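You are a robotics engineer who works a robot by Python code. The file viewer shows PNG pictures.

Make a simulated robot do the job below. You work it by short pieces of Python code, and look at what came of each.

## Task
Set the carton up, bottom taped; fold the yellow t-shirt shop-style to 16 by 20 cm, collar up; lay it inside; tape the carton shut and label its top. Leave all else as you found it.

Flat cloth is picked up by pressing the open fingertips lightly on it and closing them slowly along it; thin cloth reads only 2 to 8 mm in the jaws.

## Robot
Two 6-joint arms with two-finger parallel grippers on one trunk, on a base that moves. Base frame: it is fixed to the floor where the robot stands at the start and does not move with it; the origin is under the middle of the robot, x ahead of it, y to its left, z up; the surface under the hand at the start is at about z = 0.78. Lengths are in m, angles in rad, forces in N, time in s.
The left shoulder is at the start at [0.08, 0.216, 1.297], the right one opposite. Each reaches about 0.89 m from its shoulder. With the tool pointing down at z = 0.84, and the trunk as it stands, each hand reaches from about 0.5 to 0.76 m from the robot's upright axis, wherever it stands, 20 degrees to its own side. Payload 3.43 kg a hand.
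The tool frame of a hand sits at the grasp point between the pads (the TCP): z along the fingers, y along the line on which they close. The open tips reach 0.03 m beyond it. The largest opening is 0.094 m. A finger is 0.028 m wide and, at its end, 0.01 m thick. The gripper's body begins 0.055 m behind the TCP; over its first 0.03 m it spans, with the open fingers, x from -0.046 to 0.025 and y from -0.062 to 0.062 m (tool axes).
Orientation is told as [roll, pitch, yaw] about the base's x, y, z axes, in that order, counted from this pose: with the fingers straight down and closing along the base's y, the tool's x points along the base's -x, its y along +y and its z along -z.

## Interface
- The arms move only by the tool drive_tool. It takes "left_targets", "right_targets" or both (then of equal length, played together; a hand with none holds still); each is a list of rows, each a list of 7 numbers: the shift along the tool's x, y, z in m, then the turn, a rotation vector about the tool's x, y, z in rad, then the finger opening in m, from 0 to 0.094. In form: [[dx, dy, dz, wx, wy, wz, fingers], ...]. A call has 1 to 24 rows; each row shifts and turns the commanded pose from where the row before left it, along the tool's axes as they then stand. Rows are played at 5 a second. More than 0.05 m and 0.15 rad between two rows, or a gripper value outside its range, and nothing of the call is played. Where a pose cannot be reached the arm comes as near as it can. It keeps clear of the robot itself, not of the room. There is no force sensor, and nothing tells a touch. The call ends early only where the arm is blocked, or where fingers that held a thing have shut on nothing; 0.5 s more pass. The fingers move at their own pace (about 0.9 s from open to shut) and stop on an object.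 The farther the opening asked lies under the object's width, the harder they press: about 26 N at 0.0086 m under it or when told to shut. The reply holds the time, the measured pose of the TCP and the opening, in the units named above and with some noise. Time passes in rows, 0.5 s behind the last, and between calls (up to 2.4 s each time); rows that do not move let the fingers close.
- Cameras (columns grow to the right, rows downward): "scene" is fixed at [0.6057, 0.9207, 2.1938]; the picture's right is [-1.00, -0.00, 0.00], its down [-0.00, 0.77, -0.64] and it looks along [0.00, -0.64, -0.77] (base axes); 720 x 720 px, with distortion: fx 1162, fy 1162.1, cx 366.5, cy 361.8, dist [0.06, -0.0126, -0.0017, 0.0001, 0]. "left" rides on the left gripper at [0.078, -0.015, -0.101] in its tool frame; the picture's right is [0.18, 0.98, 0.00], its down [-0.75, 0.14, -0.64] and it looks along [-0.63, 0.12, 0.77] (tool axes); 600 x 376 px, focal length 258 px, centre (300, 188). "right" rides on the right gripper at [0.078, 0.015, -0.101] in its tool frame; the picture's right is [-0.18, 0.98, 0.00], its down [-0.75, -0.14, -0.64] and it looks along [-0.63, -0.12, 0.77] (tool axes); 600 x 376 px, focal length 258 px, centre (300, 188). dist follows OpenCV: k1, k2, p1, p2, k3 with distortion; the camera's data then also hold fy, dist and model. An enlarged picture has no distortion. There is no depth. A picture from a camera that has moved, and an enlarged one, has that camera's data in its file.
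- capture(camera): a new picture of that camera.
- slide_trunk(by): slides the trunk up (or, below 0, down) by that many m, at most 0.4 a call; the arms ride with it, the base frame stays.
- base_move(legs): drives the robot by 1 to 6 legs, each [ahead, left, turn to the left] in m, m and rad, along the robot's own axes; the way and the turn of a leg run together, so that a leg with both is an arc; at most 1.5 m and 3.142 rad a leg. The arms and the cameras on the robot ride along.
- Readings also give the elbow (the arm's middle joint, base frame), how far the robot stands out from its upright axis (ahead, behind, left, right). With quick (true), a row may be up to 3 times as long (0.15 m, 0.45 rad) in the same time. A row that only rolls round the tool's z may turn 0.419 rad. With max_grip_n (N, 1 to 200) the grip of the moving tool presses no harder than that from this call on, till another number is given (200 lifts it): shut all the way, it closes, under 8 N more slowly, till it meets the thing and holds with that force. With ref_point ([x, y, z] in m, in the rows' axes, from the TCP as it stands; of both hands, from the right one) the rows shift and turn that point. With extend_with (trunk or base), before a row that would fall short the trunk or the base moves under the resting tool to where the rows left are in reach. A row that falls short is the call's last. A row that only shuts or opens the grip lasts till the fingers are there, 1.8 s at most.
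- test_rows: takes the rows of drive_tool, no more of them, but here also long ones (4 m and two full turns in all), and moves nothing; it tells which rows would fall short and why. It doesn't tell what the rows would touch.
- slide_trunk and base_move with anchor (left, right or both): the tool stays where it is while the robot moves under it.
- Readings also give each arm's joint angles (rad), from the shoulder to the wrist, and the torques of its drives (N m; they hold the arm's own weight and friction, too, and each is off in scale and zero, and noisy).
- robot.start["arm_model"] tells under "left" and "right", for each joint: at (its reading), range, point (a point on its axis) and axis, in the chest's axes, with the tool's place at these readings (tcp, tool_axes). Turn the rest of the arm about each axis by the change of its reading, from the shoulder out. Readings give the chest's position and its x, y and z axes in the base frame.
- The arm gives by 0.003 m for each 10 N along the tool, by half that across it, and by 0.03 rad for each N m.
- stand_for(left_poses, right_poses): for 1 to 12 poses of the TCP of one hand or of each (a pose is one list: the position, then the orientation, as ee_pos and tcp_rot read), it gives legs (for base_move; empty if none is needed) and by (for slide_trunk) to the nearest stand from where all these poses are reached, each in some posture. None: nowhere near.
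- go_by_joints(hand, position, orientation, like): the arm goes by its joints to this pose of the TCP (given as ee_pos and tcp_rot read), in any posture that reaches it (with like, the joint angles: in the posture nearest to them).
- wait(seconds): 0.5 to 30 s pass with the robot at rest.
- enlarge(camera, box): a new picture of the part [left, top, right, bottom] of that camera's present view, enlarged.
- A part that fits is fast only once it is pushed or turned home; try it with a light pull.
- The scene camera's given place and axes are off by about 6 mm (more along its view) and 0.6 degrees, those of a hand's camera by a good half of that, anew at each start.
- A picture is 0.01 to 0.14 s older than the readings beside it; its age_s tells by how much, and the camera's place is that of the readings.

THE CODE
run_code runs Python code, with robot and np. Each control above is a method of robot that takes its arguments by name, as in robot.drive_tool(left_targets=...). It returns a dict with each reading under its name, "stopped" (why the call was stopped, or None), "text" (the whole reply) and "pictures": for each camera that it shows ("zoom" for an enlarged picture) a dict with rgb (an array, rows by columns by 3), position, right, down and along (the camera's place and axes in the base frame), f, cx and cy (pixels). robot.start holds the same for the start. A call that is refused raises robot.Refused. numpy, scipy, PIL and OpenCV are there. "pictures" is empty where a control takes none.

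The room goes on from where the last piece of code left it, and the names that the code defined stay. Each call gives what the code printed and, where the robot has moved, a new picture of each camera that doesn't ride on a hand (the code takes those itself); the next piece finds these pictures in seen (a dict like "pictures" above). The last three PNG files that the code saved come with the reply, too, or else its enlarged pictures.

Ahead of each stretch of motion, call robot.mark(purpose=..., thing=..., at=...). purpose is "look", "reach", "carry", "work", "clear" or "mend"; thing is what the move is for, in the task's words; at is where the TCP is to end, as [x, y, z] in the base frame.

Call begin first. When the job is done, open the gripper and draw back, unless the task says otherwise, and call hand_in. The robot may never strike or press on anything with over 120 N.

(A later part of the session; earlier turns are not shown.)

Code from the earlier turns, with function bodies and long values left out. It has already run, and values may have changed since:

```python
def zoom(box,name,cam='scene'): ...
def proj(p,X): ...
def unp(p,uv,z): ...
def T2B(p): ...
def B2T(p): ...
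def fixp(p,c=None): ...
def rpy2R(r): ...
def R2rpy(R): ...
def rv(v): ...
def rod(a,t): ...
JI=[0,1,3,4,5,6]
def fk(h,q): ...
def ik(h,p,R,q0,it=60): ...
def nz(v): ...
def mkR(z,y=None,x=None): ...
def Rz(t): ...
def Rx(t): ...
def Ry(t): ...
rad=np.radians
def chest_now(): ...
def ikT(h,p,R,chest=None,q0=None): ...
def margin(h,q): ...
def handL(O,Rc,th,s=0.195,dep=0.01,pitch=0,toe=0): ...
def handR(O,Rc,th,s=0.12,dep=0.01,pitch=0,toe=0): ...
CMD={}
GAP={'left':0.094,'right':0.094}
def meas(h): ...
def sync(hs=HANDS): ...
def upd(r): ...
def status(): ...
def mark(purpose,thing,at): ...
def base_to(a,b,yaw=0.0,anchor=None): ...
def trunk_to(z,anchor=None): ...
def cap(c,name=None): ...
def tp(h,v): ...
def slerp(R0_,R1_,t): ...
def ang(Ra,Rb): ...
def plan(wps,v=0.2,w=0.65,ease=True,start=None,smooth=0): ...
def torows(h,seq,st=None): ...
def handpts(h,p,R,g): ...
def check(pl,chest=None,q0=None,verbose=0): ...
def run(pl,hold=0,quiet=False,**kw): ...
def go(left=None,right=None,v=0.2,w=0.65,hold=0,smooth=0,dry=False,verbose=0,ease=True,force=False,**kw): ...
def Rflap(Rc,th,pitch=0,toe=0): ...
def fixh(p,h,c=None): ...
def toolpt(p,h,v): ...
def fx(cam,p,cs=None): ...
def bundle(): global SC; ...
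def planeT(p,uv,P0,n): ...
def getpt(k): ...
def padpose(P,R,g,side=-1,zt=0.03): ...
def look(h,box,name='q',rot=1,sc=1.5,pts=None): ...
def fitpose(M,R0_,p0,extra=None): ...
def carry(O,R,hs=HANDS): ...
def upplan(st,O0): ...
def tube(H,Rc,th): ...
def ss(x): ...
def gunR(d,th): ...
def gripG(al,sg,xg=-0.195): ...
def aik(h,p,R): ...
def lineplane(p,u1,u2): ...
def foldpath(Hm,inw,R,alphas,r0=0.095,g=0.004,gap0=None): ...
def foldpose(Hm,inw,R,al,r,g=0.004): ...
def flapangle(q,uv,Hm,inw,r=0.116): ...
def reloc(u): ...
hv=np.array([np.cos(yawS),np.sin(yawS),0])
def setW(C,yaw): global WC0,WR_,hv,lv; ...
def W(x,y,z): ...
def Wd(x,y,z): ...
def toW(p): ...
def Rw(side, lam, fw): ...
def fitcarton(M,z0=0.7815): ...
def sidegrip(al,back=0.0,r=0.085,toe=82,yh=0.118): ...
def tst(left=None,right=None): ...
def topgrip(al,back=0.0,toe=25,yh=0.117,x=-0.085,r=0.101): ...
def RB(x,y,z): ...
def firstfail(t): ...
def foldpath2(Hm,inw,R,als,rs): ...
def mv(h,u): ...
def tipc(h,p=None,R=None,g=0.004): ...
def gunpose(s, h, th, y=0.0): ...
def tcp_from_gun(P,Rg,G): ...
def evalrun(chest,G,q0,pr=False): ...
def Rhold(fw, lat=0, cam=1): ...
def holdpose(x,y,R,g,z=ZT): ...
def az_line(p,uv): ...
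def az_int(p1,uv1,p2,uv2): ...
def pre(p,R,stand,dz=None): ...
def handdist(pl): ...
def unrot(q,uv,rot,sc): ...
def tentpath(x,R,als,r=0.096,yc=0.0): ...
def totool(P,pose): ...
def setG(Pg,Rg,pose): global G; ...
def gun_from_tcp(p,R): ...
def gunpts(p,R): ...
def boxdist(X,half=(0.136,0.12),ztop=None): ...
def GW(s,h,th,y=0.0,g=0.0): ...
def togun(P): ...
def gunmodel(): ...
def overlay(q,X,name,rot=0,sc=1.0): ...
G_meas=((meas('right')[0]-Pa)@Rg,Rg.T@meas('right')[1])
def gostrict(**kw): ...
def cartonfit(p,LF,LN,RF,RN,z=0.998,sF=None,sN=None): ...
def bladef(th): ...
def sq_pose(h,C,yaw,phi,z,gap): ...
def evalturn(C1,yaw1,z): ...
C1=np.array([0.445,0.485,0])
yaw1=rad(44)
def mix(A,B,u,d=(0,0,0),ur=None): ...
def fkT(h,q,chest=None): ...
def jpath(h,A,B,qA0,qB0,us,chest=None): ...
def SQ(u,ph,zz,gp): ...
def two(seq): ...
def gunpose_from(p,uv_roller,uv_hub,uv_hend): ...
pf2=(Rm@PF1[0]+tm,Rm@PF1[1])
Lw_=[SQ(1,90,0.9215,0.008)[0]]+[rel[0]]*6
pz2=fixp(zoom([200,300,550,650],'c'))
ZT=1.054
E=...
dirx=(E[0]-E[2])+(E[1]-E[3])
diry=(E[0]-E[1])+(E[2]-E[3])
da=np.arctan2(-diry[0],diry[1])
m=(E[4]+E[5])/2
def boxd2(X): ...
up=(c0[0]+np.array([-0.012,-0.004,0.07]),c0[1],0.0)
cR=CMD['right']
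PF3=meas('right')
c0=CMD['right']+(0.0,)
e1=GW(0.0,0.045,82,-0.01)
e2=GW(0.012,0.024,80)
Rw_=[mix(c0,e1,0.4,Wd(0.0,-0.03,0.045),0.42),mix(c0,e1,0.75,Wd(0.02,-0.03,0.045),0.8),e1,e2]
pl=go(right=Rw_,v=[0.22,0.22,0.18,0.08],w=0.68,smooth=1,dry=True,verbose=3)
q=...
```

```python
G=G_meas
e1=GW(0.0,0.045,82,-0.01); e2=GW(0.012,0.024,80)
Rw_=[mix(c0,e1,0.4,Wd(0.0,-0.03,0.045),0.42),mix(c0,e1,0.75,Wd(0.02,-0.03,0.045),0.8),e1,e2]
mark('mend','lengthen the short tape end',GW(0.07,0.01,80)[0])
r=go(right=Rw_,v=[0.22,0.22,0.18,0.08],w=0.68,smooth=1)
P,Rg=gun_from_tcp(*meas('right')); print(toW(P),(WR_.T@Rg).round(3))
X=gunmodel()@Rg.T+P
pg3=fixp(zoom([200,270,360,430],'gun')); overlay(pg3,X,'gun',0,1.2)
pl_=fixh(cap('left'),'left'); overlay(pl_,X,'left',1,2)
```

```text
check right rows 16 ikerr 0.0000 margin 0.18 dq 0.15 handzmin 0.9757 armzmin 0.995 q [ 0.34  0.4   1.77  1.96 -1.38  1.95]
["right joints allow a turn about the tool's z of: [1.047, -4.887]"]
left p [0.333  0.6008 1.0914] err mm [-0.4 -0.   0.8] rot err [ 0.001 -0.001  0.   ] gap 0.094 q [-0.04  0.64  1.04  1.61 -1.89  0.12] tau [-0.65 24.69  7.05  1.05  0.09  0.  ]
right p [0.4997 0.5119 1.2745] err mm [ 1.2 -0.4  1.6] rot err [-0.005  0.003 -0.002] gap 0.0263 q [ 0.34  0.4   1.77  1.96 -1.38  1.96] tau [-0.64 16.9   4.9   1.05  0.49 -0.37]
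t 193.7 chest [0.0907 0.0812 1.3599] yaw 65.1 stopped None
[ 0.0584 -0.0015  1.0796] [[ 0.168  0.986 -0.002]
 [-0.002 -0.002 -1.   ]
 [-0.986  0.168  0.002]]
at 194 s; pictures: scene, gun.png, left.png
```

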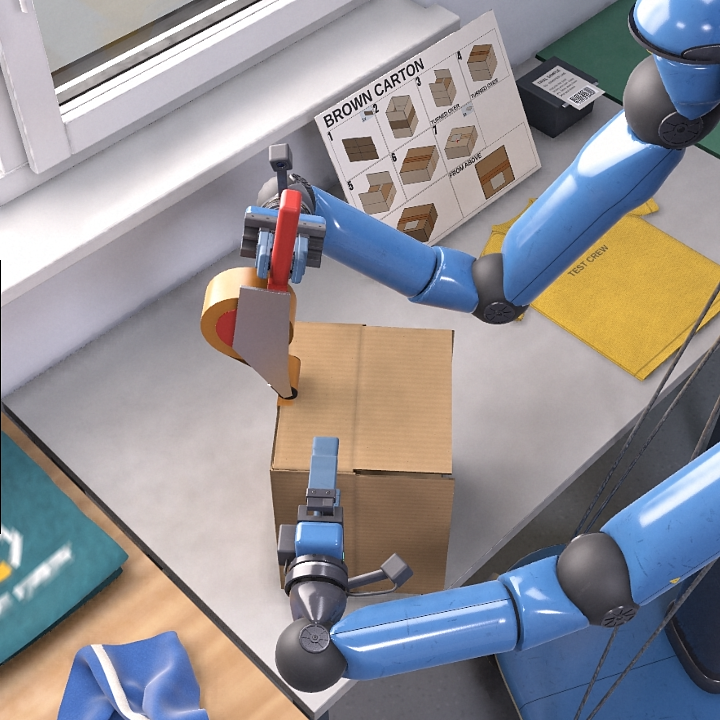

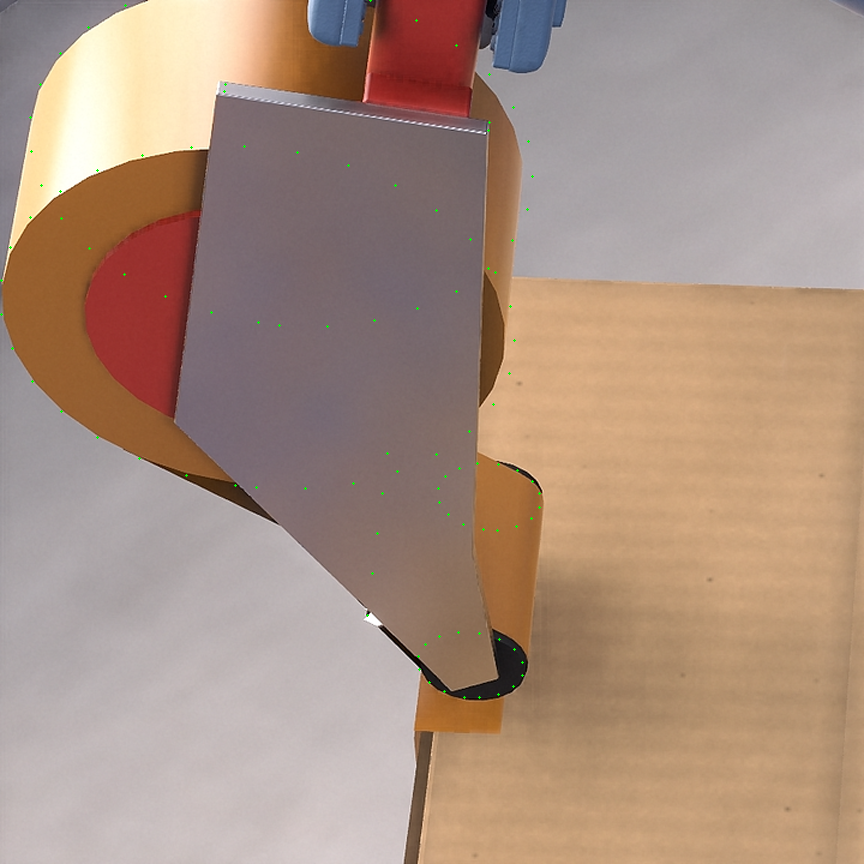

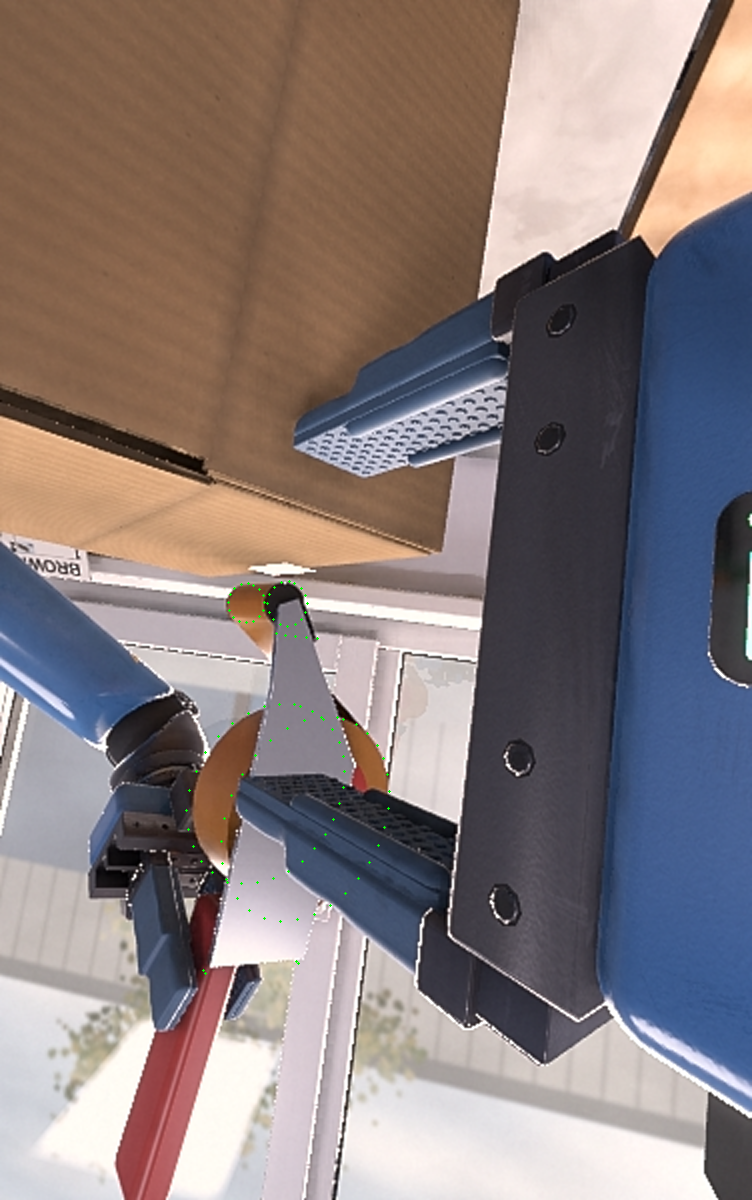

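```python
r=go(right=[GW(0.010,0.009,80,0.0015),GW(0.068,0.009,80,0.0015)],v=[0.035,0.045])
pg3=fixp(zoom([240,290,400,450],'gun')); qL=look('left',[220,60,380,220],'ql',rot=3,sc=1.5)
```

```text
check right rows 10 ikerr 0.0001 margin 0.61 dq 0.03 handzmin 1.1619 armzmin 0.972 q [ 0.33  0.24  1.95  1.96 -1.36  1.97]
["right joints allow a turn about the tool's z of: [0.873, -4.887]"]
left p [0.3325 0.6001 1.0918] err mm [-0.9 -0.7  1.2] rot err [ 0.001 -0.001  0.   ] gap 0.094 q [-0.04  0.65  1.03  1.61 -1.89  0.12] tau [-0.48 24.98  6.7   1.21  0.14  0.1 ]
right p [0.4579 0.4727 1.2643] err mm [ 0.3 -1.5  6.4] rot err [ 0.007 -0.007 -0.002] gap 0.0263 q [ 0.33  0.25  1.96  1.96 -1.36  1.98] tau [-1.46  9.2   3.39 -0.31 -0.43 -0.04]
t 196.1 chest [0.0898 0.0801 1.3599] yaw 65.1 stopped None
at 196 s; pictures: scene, gun.png, ql.png
```

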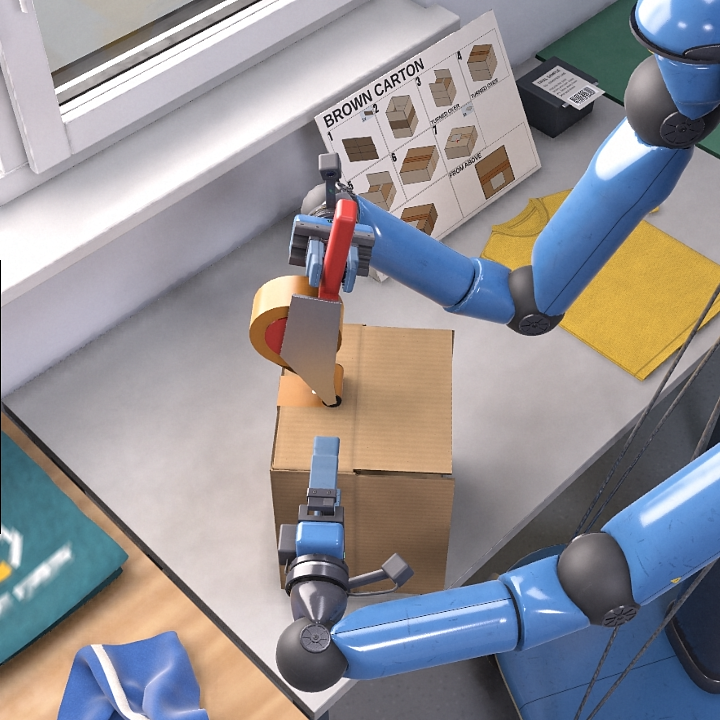

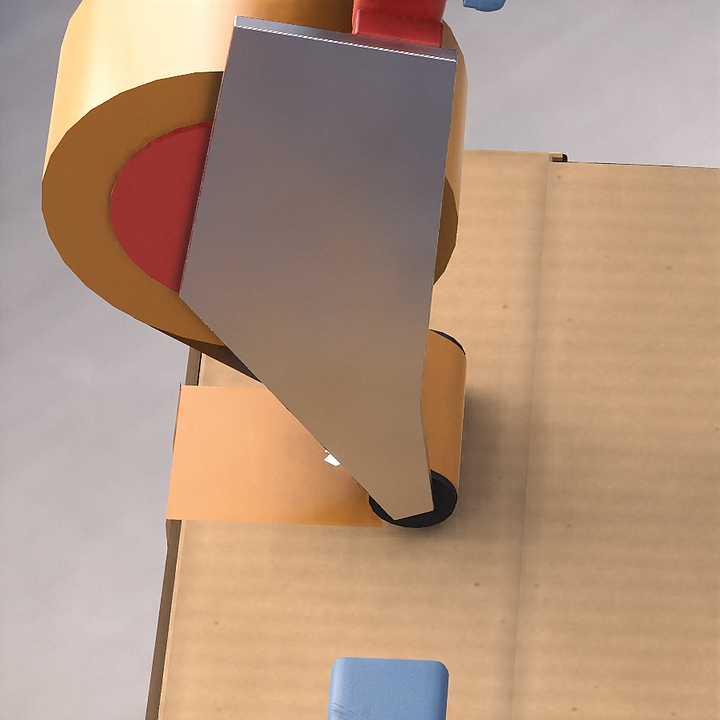

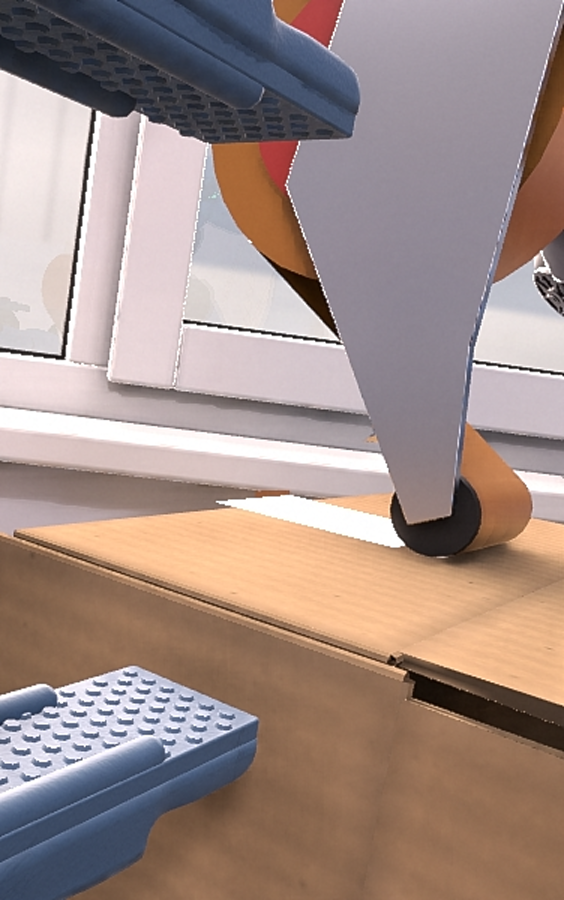

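```python
r=go(right=[GW(0.069,0.012,90,0.0015),GW(0.070,0.012,104,0.0015),GW(0.071,0.012,118,0.0015)],v=0.09,w=0.45)
pg3=fixp(zoom([240,310,380,450],'gun')); qL=look('left',[220,60,380,220],'ql',rot=3,sc=1.5)
```

```text
check right rows 9 ikerr 0.0001 margin 0.53 dq 0.07 handzmin 1.1177 armzmin 0.974 q [ 0.33  0.36  1.67  1.83 -1.2   2.47]
["right joints allow a turn about the tool's z of: [0.524, -5.411]"]
left p [0.333  0.6007 1.0916] err mm [-0.5 -0.1  1. ] rot err [ 0.001 -0.001  0.   ] gap 0.094 q [-0.04  0.65  1.03  1.61 -1.89  0.12] tau [-1.27 25.49  6.78  1.14  0.11  0.04]
right p [0.5423 0.5556 1.2216] err mm [ 1.2 -0.7  1.5] rot err [-0.009  0.009 -0.003] gap 0.0263 q [ 0.34  0.36  1.68  1.82 -1.19  2.49] tau [-0.33 16.03  5.11  0.65  0.12 -0.86]
t 198.2 chest [0.0905 0.0807 1.3599] yaw 65.1 stopped None
at 198 s; pictures: scene, gun.png, ql.png
```

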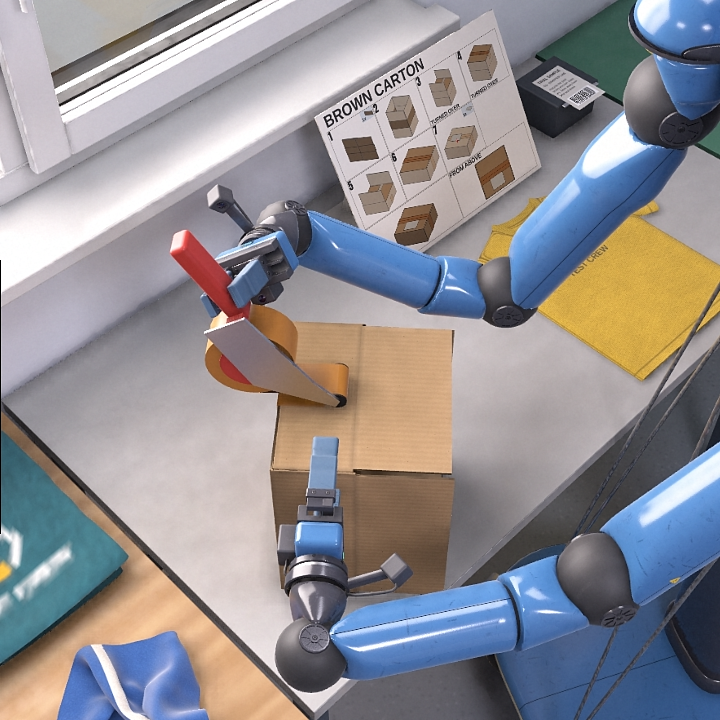

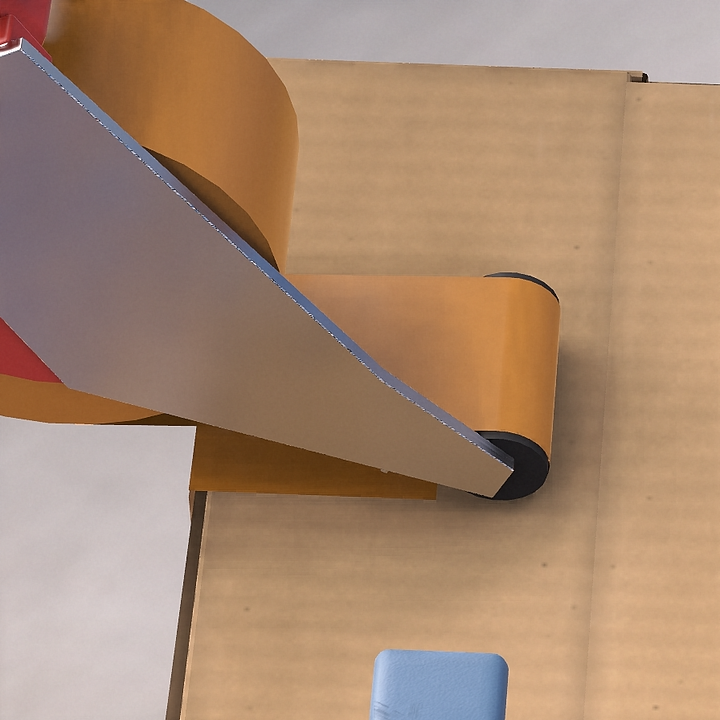

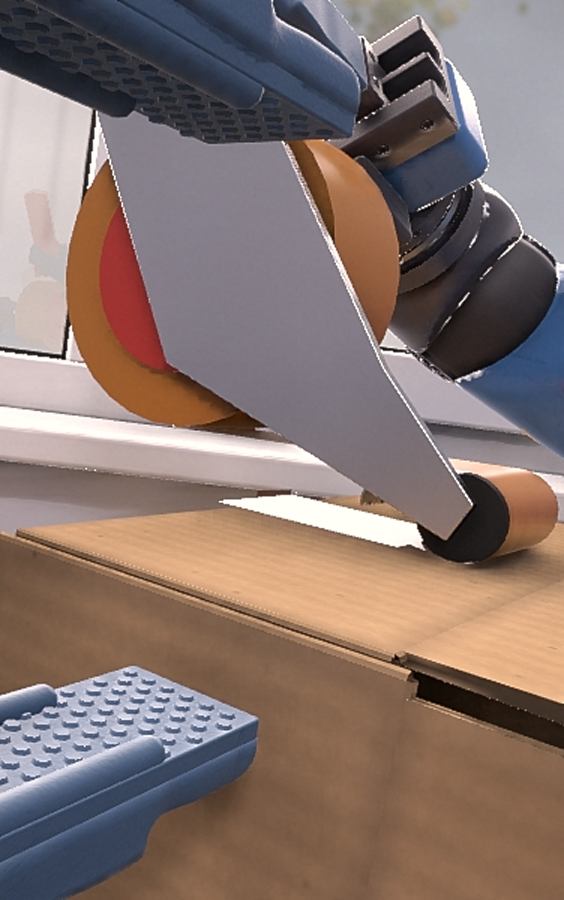

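```python
r=go(right=[GW(0.071,0.0115,128,0.0015)],v=0.09,w=0.3)
pg3=fixp(zoom([260,340,360,440],'gun')); qL=look('left',[260,90,340,170],'ql',rot=3,sc=1.5)
P,Rg=gun_from_tcp(*meas('right')); print(toW(P),np.degrees(np.arctan2(-Rg[2,0],Rg[:,0]@hv)))
```

```text
check right rows 4 ikerr 0.0001 margin 0.41 dq 0.04 handzmin 1.0949 armzmin 0.990 q [ 0.33  0.38  1.59  1.79 -1.17  2.59]
["right joints allow a turn about the tool's z of: [0.349, -5.585]"]
left p [0.333  0.6007 1.0916] err mm [-0.5 -0.1  1. ] rot err [ 0.001 -0.001  0.   ] gap 0.094 q [-0.04  0.65  1.03  1.61 -1.89  0.12] tau [-1.13 24.99  6.94  1.19  0.18  0.02]
right p [0.56   0.5729 1.1986] err mm [ 1.1 -0.9  2.1] rot err [-0.006  0.005 -0.001] gap 0.0263 q [ 0.34  0.38  1.6   1.78 -1.17  2.61] tau [-0.74 16.43  5.34  0.65 -0.09 -0.69]
t 199.4 chest [0.0905 0.0807 1.3599] yaw 65.1 stopped None
[-0.0008  0.0002  1.0687] 128.4387093810395
at 199 s; pictures: scene, gun.png, ql.png
```

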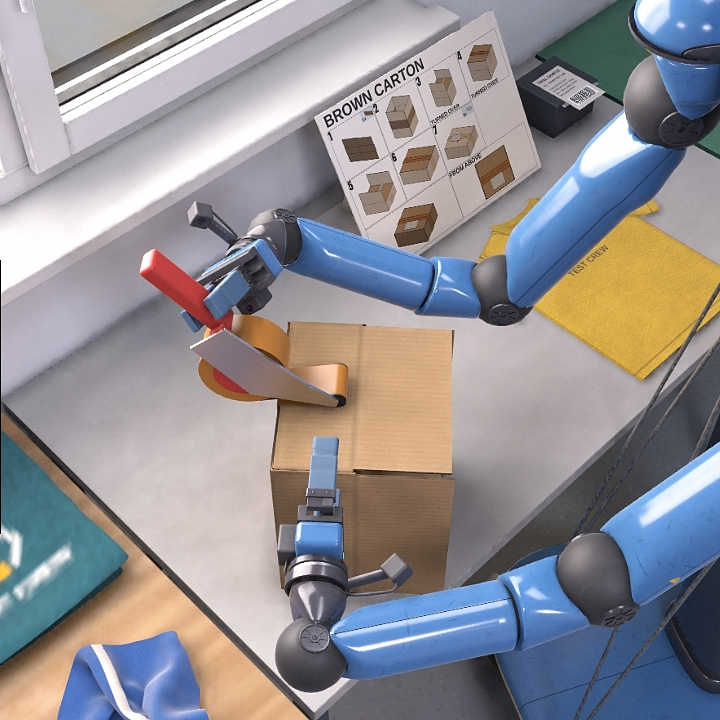

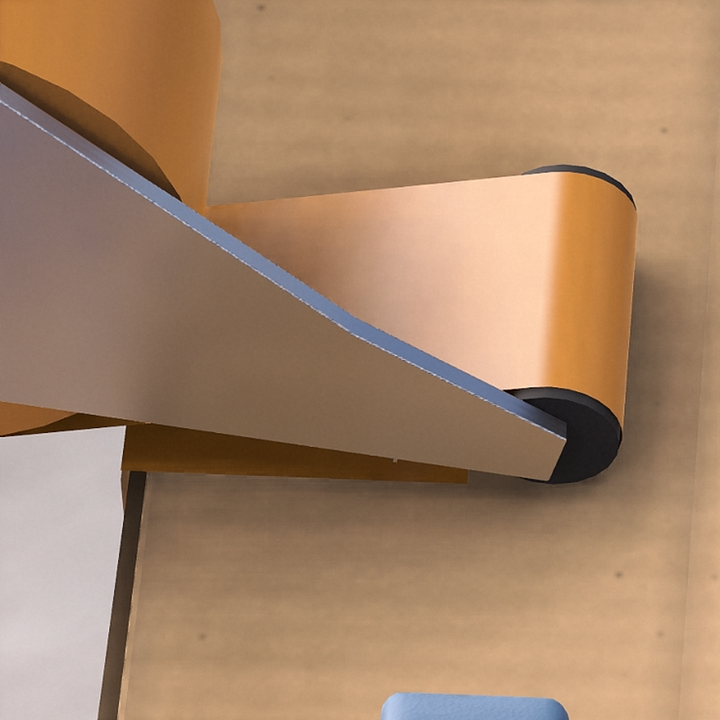

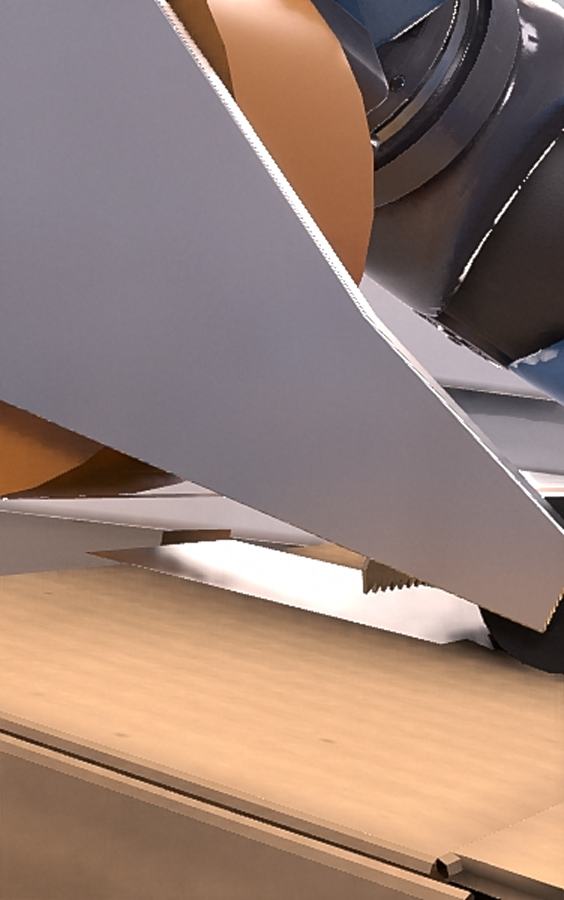

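```python
r=go(right=[GW(0.069,0.011,142,0.0015)],v=0.09,w=0.3)
pg3=fixp(zoom([260,340,360,440],'gun')); qL=look('left',[260,90,340,170],'ql',rot=3,sc=1.5)
P,Rg=gun_from_tcp(*meas('right')); print(toW(P),np.degrees(np.arctan2(-Rg[2,0],Rg[:,0]@hv)))
```

```text
check right rows 6 ikerr 0.0001 margin 0.25 dq 0.03 handzmin 1.0618 armzmin 0.993 q [ 0.34  0.41  1.48  1.73 -1.14  2.75]
["right joints allow a turn about the tool's z of: [0.175, -5.76]"]
left p [0.3332 0.6005 1.0914] err mm [-0.3 -0.3  0.8] rot err [ 0.001 -0.001  0.   ] gap 0.094 q [-0.04  0.65  1.03  1.61 -1.89  0.12] tau [-0.89 25.09  6.74  1.25  0.16  0.11]
right p [0.5819 0.5949 1.1633] err mm [2.1 0.4 6.1] rot err [-0.004  0.015  0.001] gap 0.0274 q [ 0.34  0.41  1.49  1.72 -1.13  2.78] tau [-1.51 10.88  2.74 -0.59 -1.33 -1.41]
t 200.9 chest [0.0907 0.0805 1.36  ] yaw 65.1 stopped None
[0.0025 0.0007 1.0736] 142.7863996330566
at 201 s; pictures: scene, gun.png, ql.png
```

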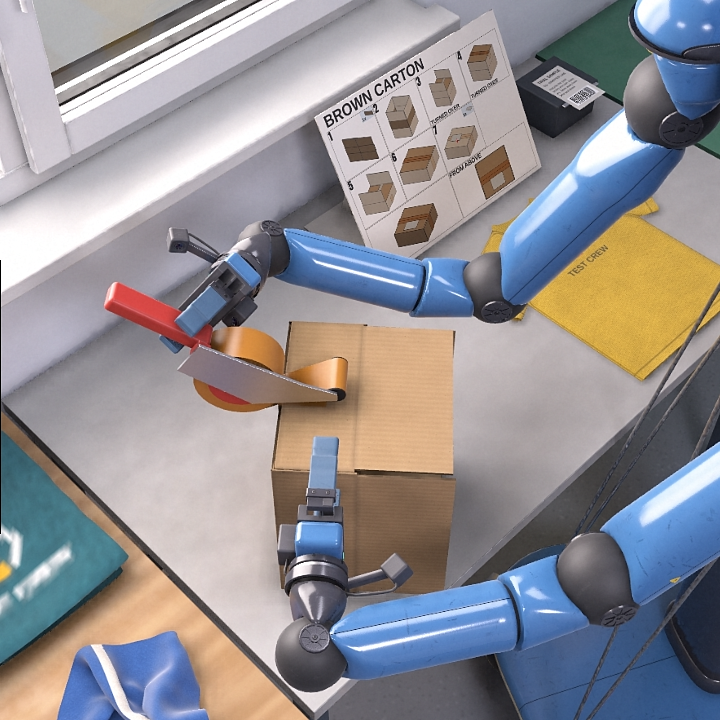

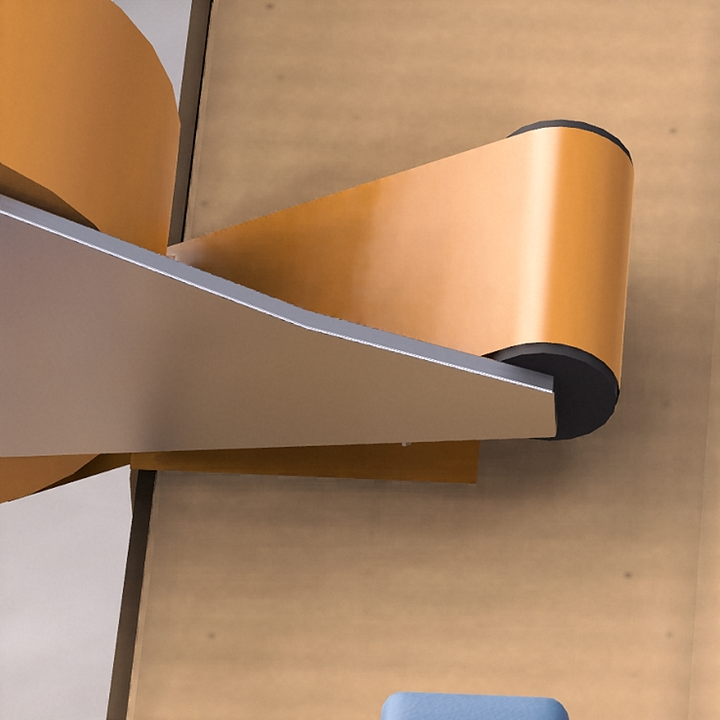

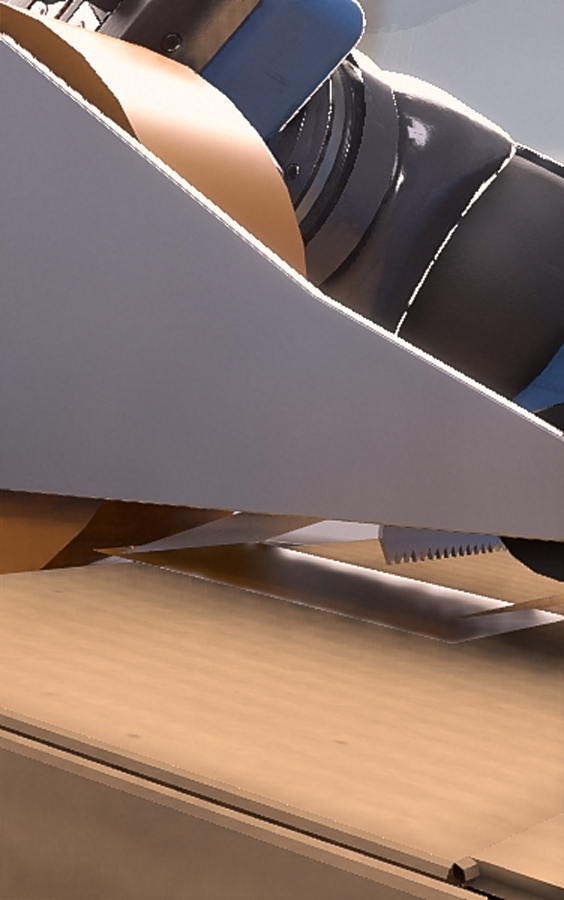

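```python
qL=look('left',[255,100,305,150],'ql',rot=3,sc=2.0); qL2=look('left',[230,60,400,230],'ql2',rot=3,sc=1.8)
X=gunmodel()@Rg.T+P; overlay(qL2,X,'ql2',3,1.8)
```

```text
at 201 s; pictures: ql.png, ql2.png
```

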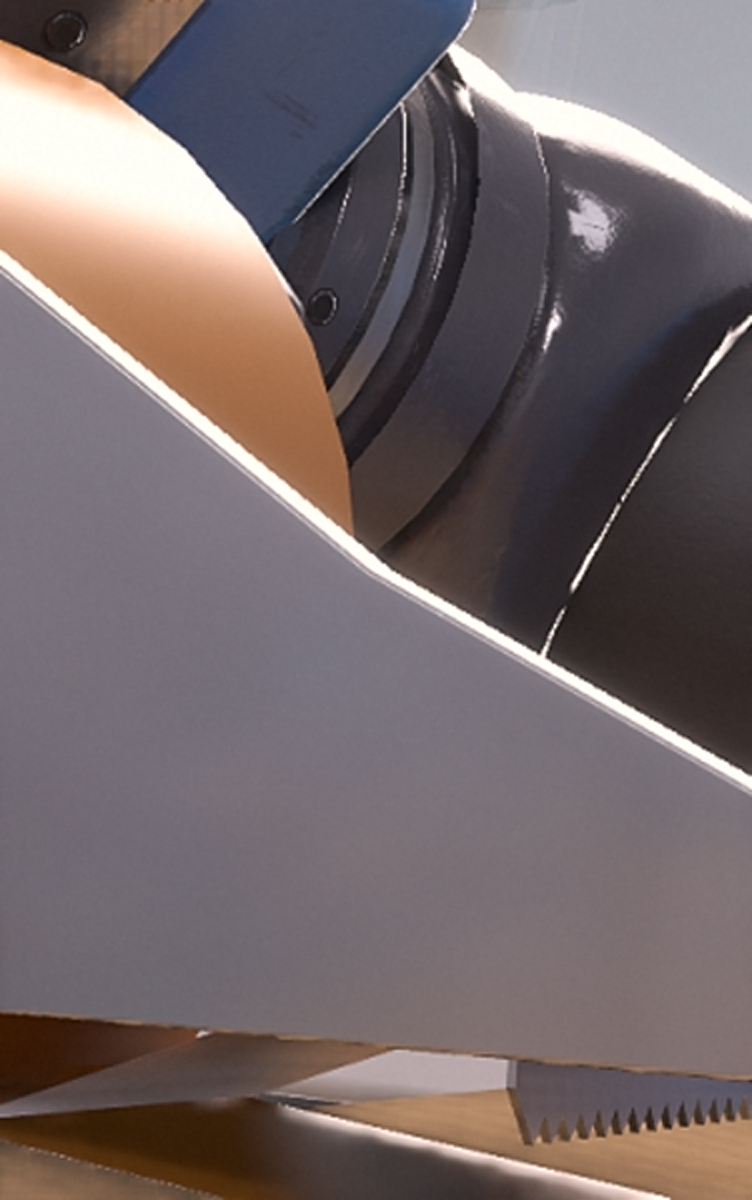

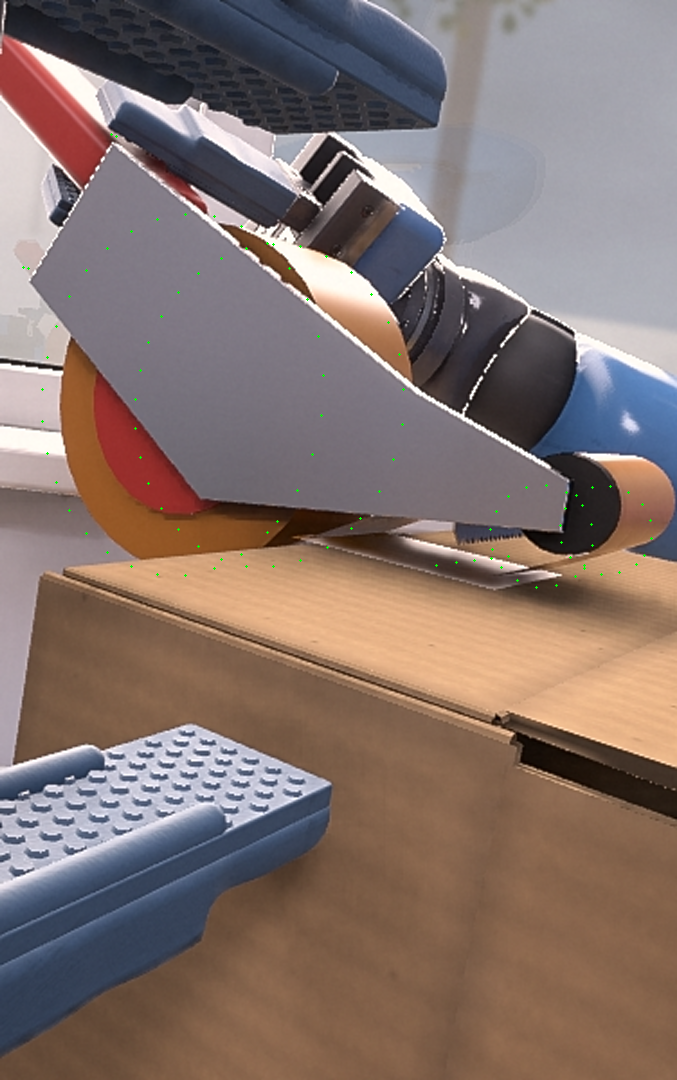

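```python
r=go(right=[GW(0.061,0.0115,139,0.0015)],v=0.03,w=0.3)
pg3=fixp(zoom([260,340,360,440],'gun')); qL2=look('left',[250,80,350,180],'ql2',rot=3,sc=1.8)
P,Rg=gun_from_tcp(*meas('right')); print(toW(P),np.degrees(np.arctan2(-Rg[2,0],Rg[:,0]@hv))); overlay(qL2,gunmodel()@Rg.T+P,'ql2',3,1.8)
```

```text
check right rows 2 ikerr 0.0001 margin 0.27 dq 0.06 handzmin 1.0655 armzmin 0.998 q [ 0.33  0.43  1.46  1.74 -1.15  2.7 ]
["right joints allow a turn about the tool's z of: [0.175, -5.585]"]
left p [0.3328 0.6007 1.0916] err mm [-0.6 -0.1  1. ] rot err [ 0.001 -0.001  0.   ] gap 0.094 q [-0.04  0.65  1.03  1.61 -1.89  0.12] tau [-0.8  25.36  6.78  1.16  0.22  0.1 ]
right p [0.5826 0.5962 1.1682] err mm [ 0.7 -0.3  1.7] rot err [-0.002  0.004  0.   ] gap 0.0265 q [ 0.34  0.43  1.47  1.74 -1.15  2.72] tau [-0.95 16.49  4.88  0.5  -0.25 -0.82]
t 201.7 chest [0.0903 0.0806 1.3598] yaw 65.1 stopped None
[0.0099 0.0008 1.0679] 139.23527742792785
at 202 s; pictures: scene, gun.png, ql2.png
```

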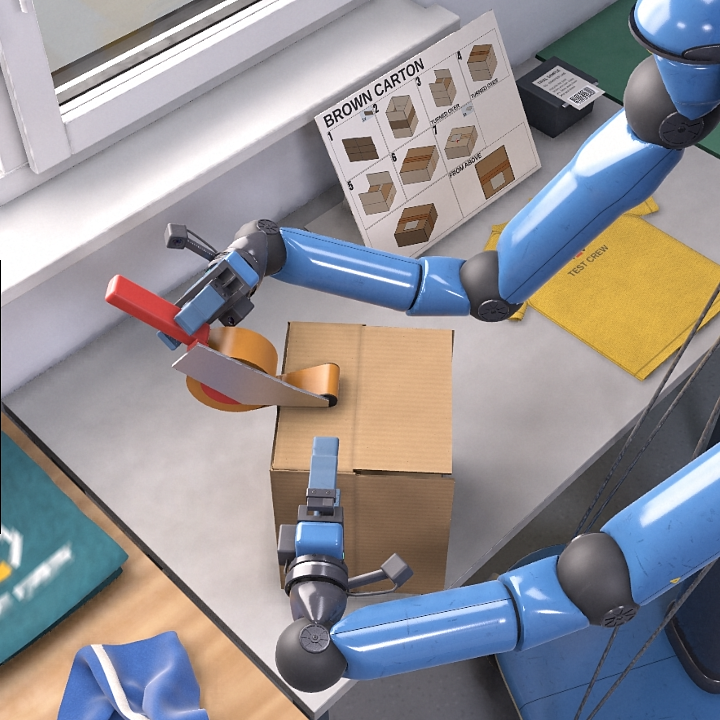

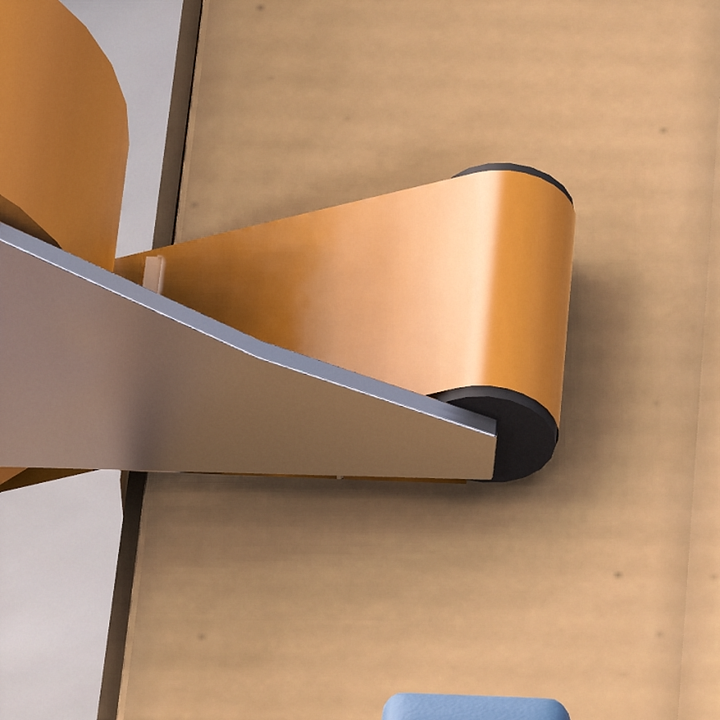

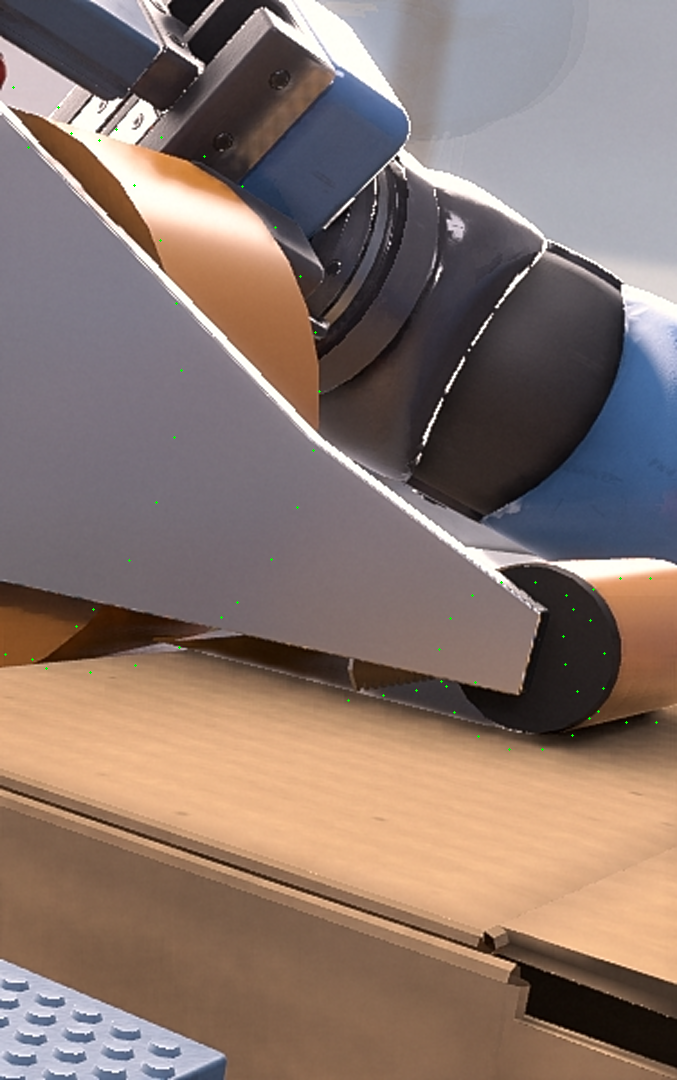

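```python
u=proj(fixh(cap('left'),'left'),T2B(P+Rg@np.array([-0.005,0.018,-0.024])))[0]; print(u)
qL=look('left',[int(u[0])-22,int(u[1])-25,int(u[0])+22,int(u[1])+25],'ql',rot=3,sc=1.8)
```

```text
[324.917  119.5764]
at 202 s; pictures: left.png, ql.png
```

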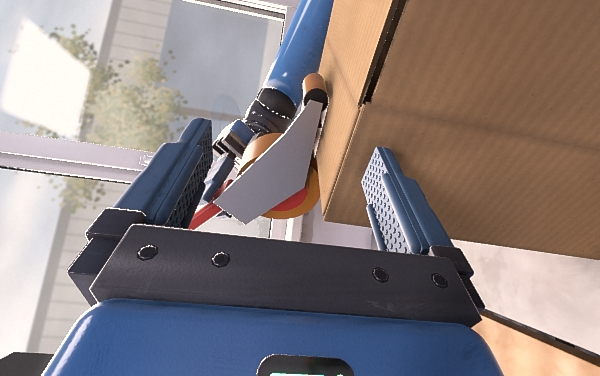

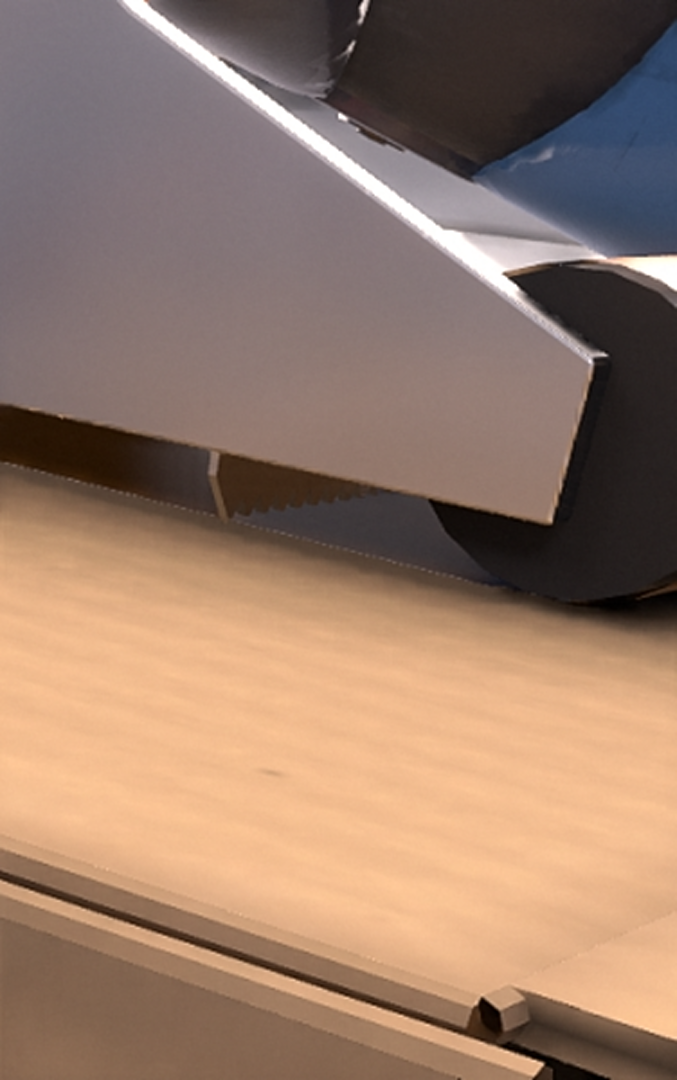

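```python
r=go(right=[GW(0.056,0.0105,145,0.0015)],v=0.03,w=0.25)
qL2=look('left',[270,80,370,180],'ql2',rot=3,sc=1.5)
r=go(right=[GW(0.058,0.024,128,0.0015)],v=0.08,w=0.45)
pg3=fixp(zoom([260,330,360,430],'gun')); qL=look('left',[270,80,370,180],'ql',rot=3,sc=1.5)
```

```text
check right rows 5 ikerr 0.0001 margin 0.24 dq 0.02 handzmin 1.0543 armzmin 1.001 q [ 0.34  0.45  1.39  1.72 -1.14  2.76]
["right joints allow a turn about the tool's z of: [0.175, -5.76]"]
left p [0.3328 0.6005 1.0916] err mm [-0.6 -0.2  1. ] rot err [ 0.001 -0.001  0.   ] gap 0.094 q [-0.04  0.65  1.03  1.61 -1.89  0.12] tau [-0.45 25.23  6.91  1.18  0.24  0.08]
right p [0.5932 0.6065 1.1517] err mm [ 0.9 -0.4  4.2] rot err [-0.009  0.014  0.001] gap 0.0266 q [ 0.34  0.45  1.41  1.71 -1.13  2.8 ] tau [-1.26 14.27  3.61 -0.32 -0.73 -1.32]
t 203.0 chest [0.0903 0.0805 1.3599] yaw 65.1 stopped None
check right rows 6 ikerr 0.0001 margin 0.25 dq 0.05 handzmin 1.0592 armzmin 1.001 q [ 0.34  0.43  1.56  1.78 -1.17  2.6 ]
["right joints allow a turn about the tool's z of: [0.349, -5.585]"]
left p [0.3333 0.601  1.0914] err mm [-0.1  0.3  0.8] rot err [ 0.001 -0.001  0.   ] gap 0.094 q [-0.04  0.65  1.03  1.61 -1.89  0.12] tau [-0.54 25.07  6.94  1.13  0.19  0.04]
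right p [0.5692 0.5828 1.2108] err mm [ 1.1 -0.2  1.8] rot err [-0.002  0.     0.007] gap 0.0263 q [ 0.34  0.43  1.56  1.78 -1.17  2.62] tau [-0.82 18.02  5.99  1.19  0.3   0.04]
t 204.5 chest [0.0908 0.0811 1.3599] yaw 65.1 stopped None
at 205 s; pictures: scene, ql2.png, gun.png, ql.png
```

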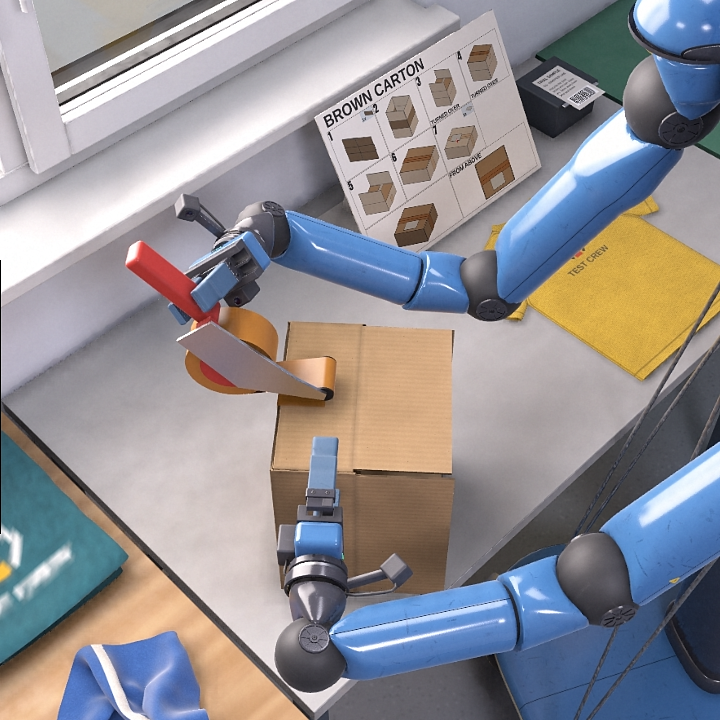

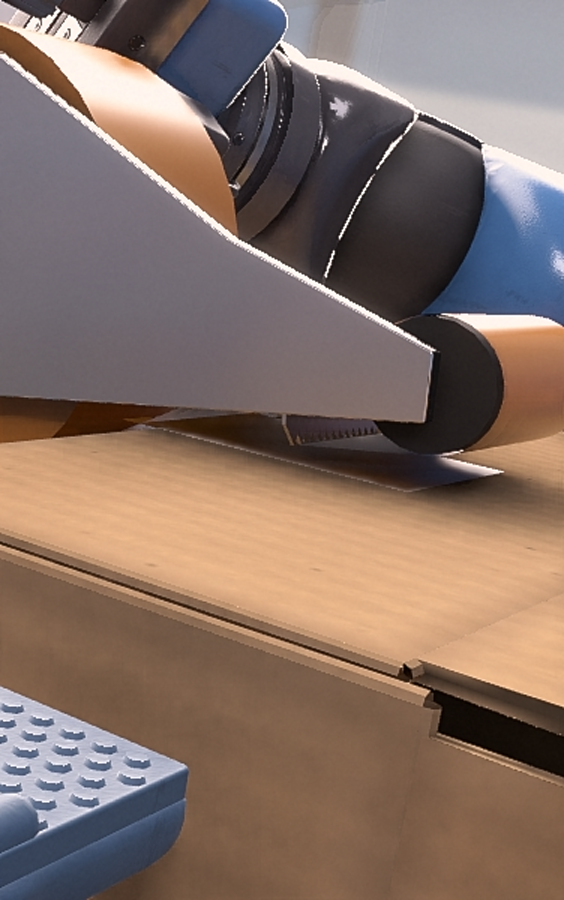

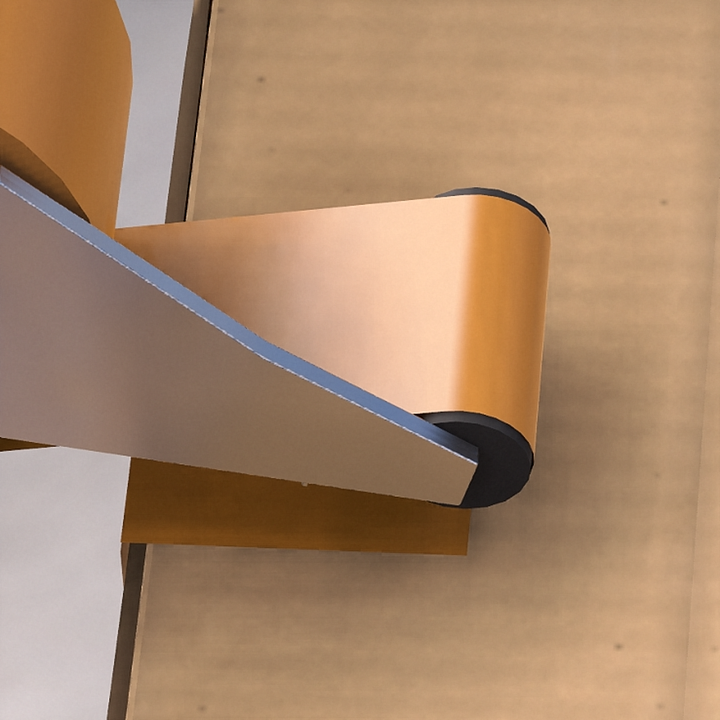

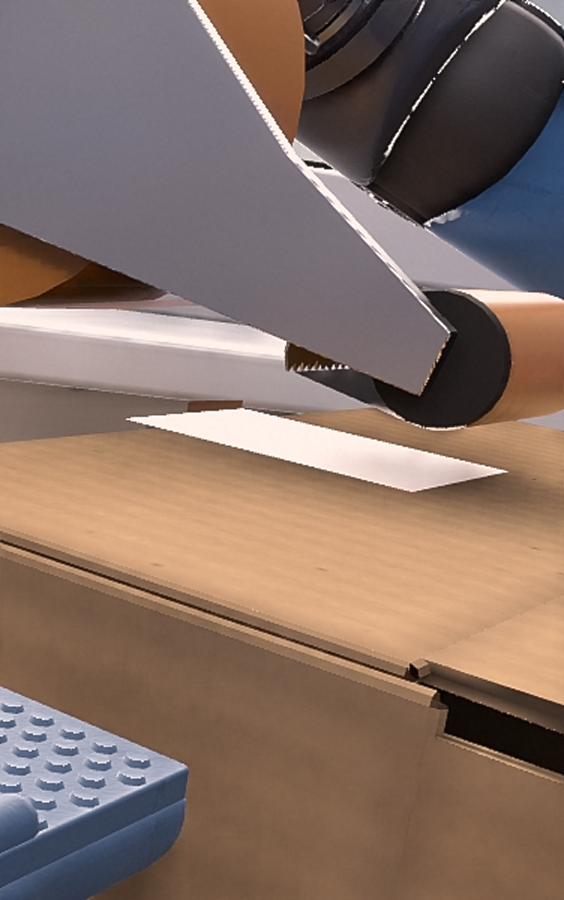

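```python
c0=CMD['right']+(0.0,); PLACE=(PF3[0]+[0,0.005,0.0],Rz(rad(0.4))@PF3[1],0.0)
hv1=(PLACE[0]+[0,0,0.17+0.012],PLACE[1],0.0)
Rw_=[mix(c0,hv1,0.12,Wd(0.015,-0.01,0.035),0.15),mix(c0,hv1,0.5,Wd(0.0,-0.04,0.05),0.55),mix(c0,hv1,0.85,Wd(-0.01,-0.01,0.02),0.9),hv1]
pl=go(right=Rw_,v=0.2,w=0.7,smooth=1,dry=True,verbose=3)
print([(round(boxd2(gunpts(p,R)),3),round(gunpts(p,R)[:,0].max(),3)) for p,R,g in pl['right']])
```

```text
right 0 [0.584 0.58  1.213] q [ 0.37  0.47  1.55  1.72 -1.22  2.64] e0.000 elb [0.46 0.2  1.05] wr [0.68 0.41 1.16]
   right 3 [0.649 0.551 1.195] q [ 0.51  0.63  1.48  1.43 -1.55  2.68] e0.000 elb [0.52 0.2  1.09] wr [0.75 0.38 1.22]
   right 6 [0.708 0.513 1.15 ] q [ 0.58  0.73  1.39  1.11 -1.79  2.53] e0.000 elb [0.55 0.2  1.11] wr [0.8  0.36 1.25]
   right 9 [0.746 0.499 1.076] q [ 0.55  0.76  1.29  0.7  -1.83  2.27] e0.000 elb [0.55 0.22 1.12] wr [0.8  0.38 1.24]
   right 12 [0.791 0.497 1.002] q [ 0.51  0.8   1.06  0.4  -1.66  2.07] e0.000 elb [0.55 0.23 1.13] wr [0.81 0.41 1.19]
check right rows 13 ikerr 0.0000 margin 0.17 dq 0.14 handzmin 0.9687 armzmin 1.008 q [ 0.51  0.8   1.06  0.4  -1.66  2.07]
[(np.float64(0.013), np.float64(0.632)), (np.float64(0.011), np.float64(0.645)), (np.float64(0.004), np.float64(0.673)), (np.float64(-0.002), np.float64(0.703)), (np.float64(0.032), np.float64(0.733)), (np.float64(0.057), np.float64(0.762)), (np.float64(0.082), np.float64(0.788)), (np.float64(0.098), np.float64(0.808)), (np.float64(0.118), np.float64(0.825)), (np.float64(0.133), np.float64(0.841)), (np.float64(0.148), np.float64(0.857)), (np.float64(0.165), np.float64(0.874)), (np.float64(0.179), np.float64(0.887))]
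at 205 s; pictures: none, as the robot has not moved
```

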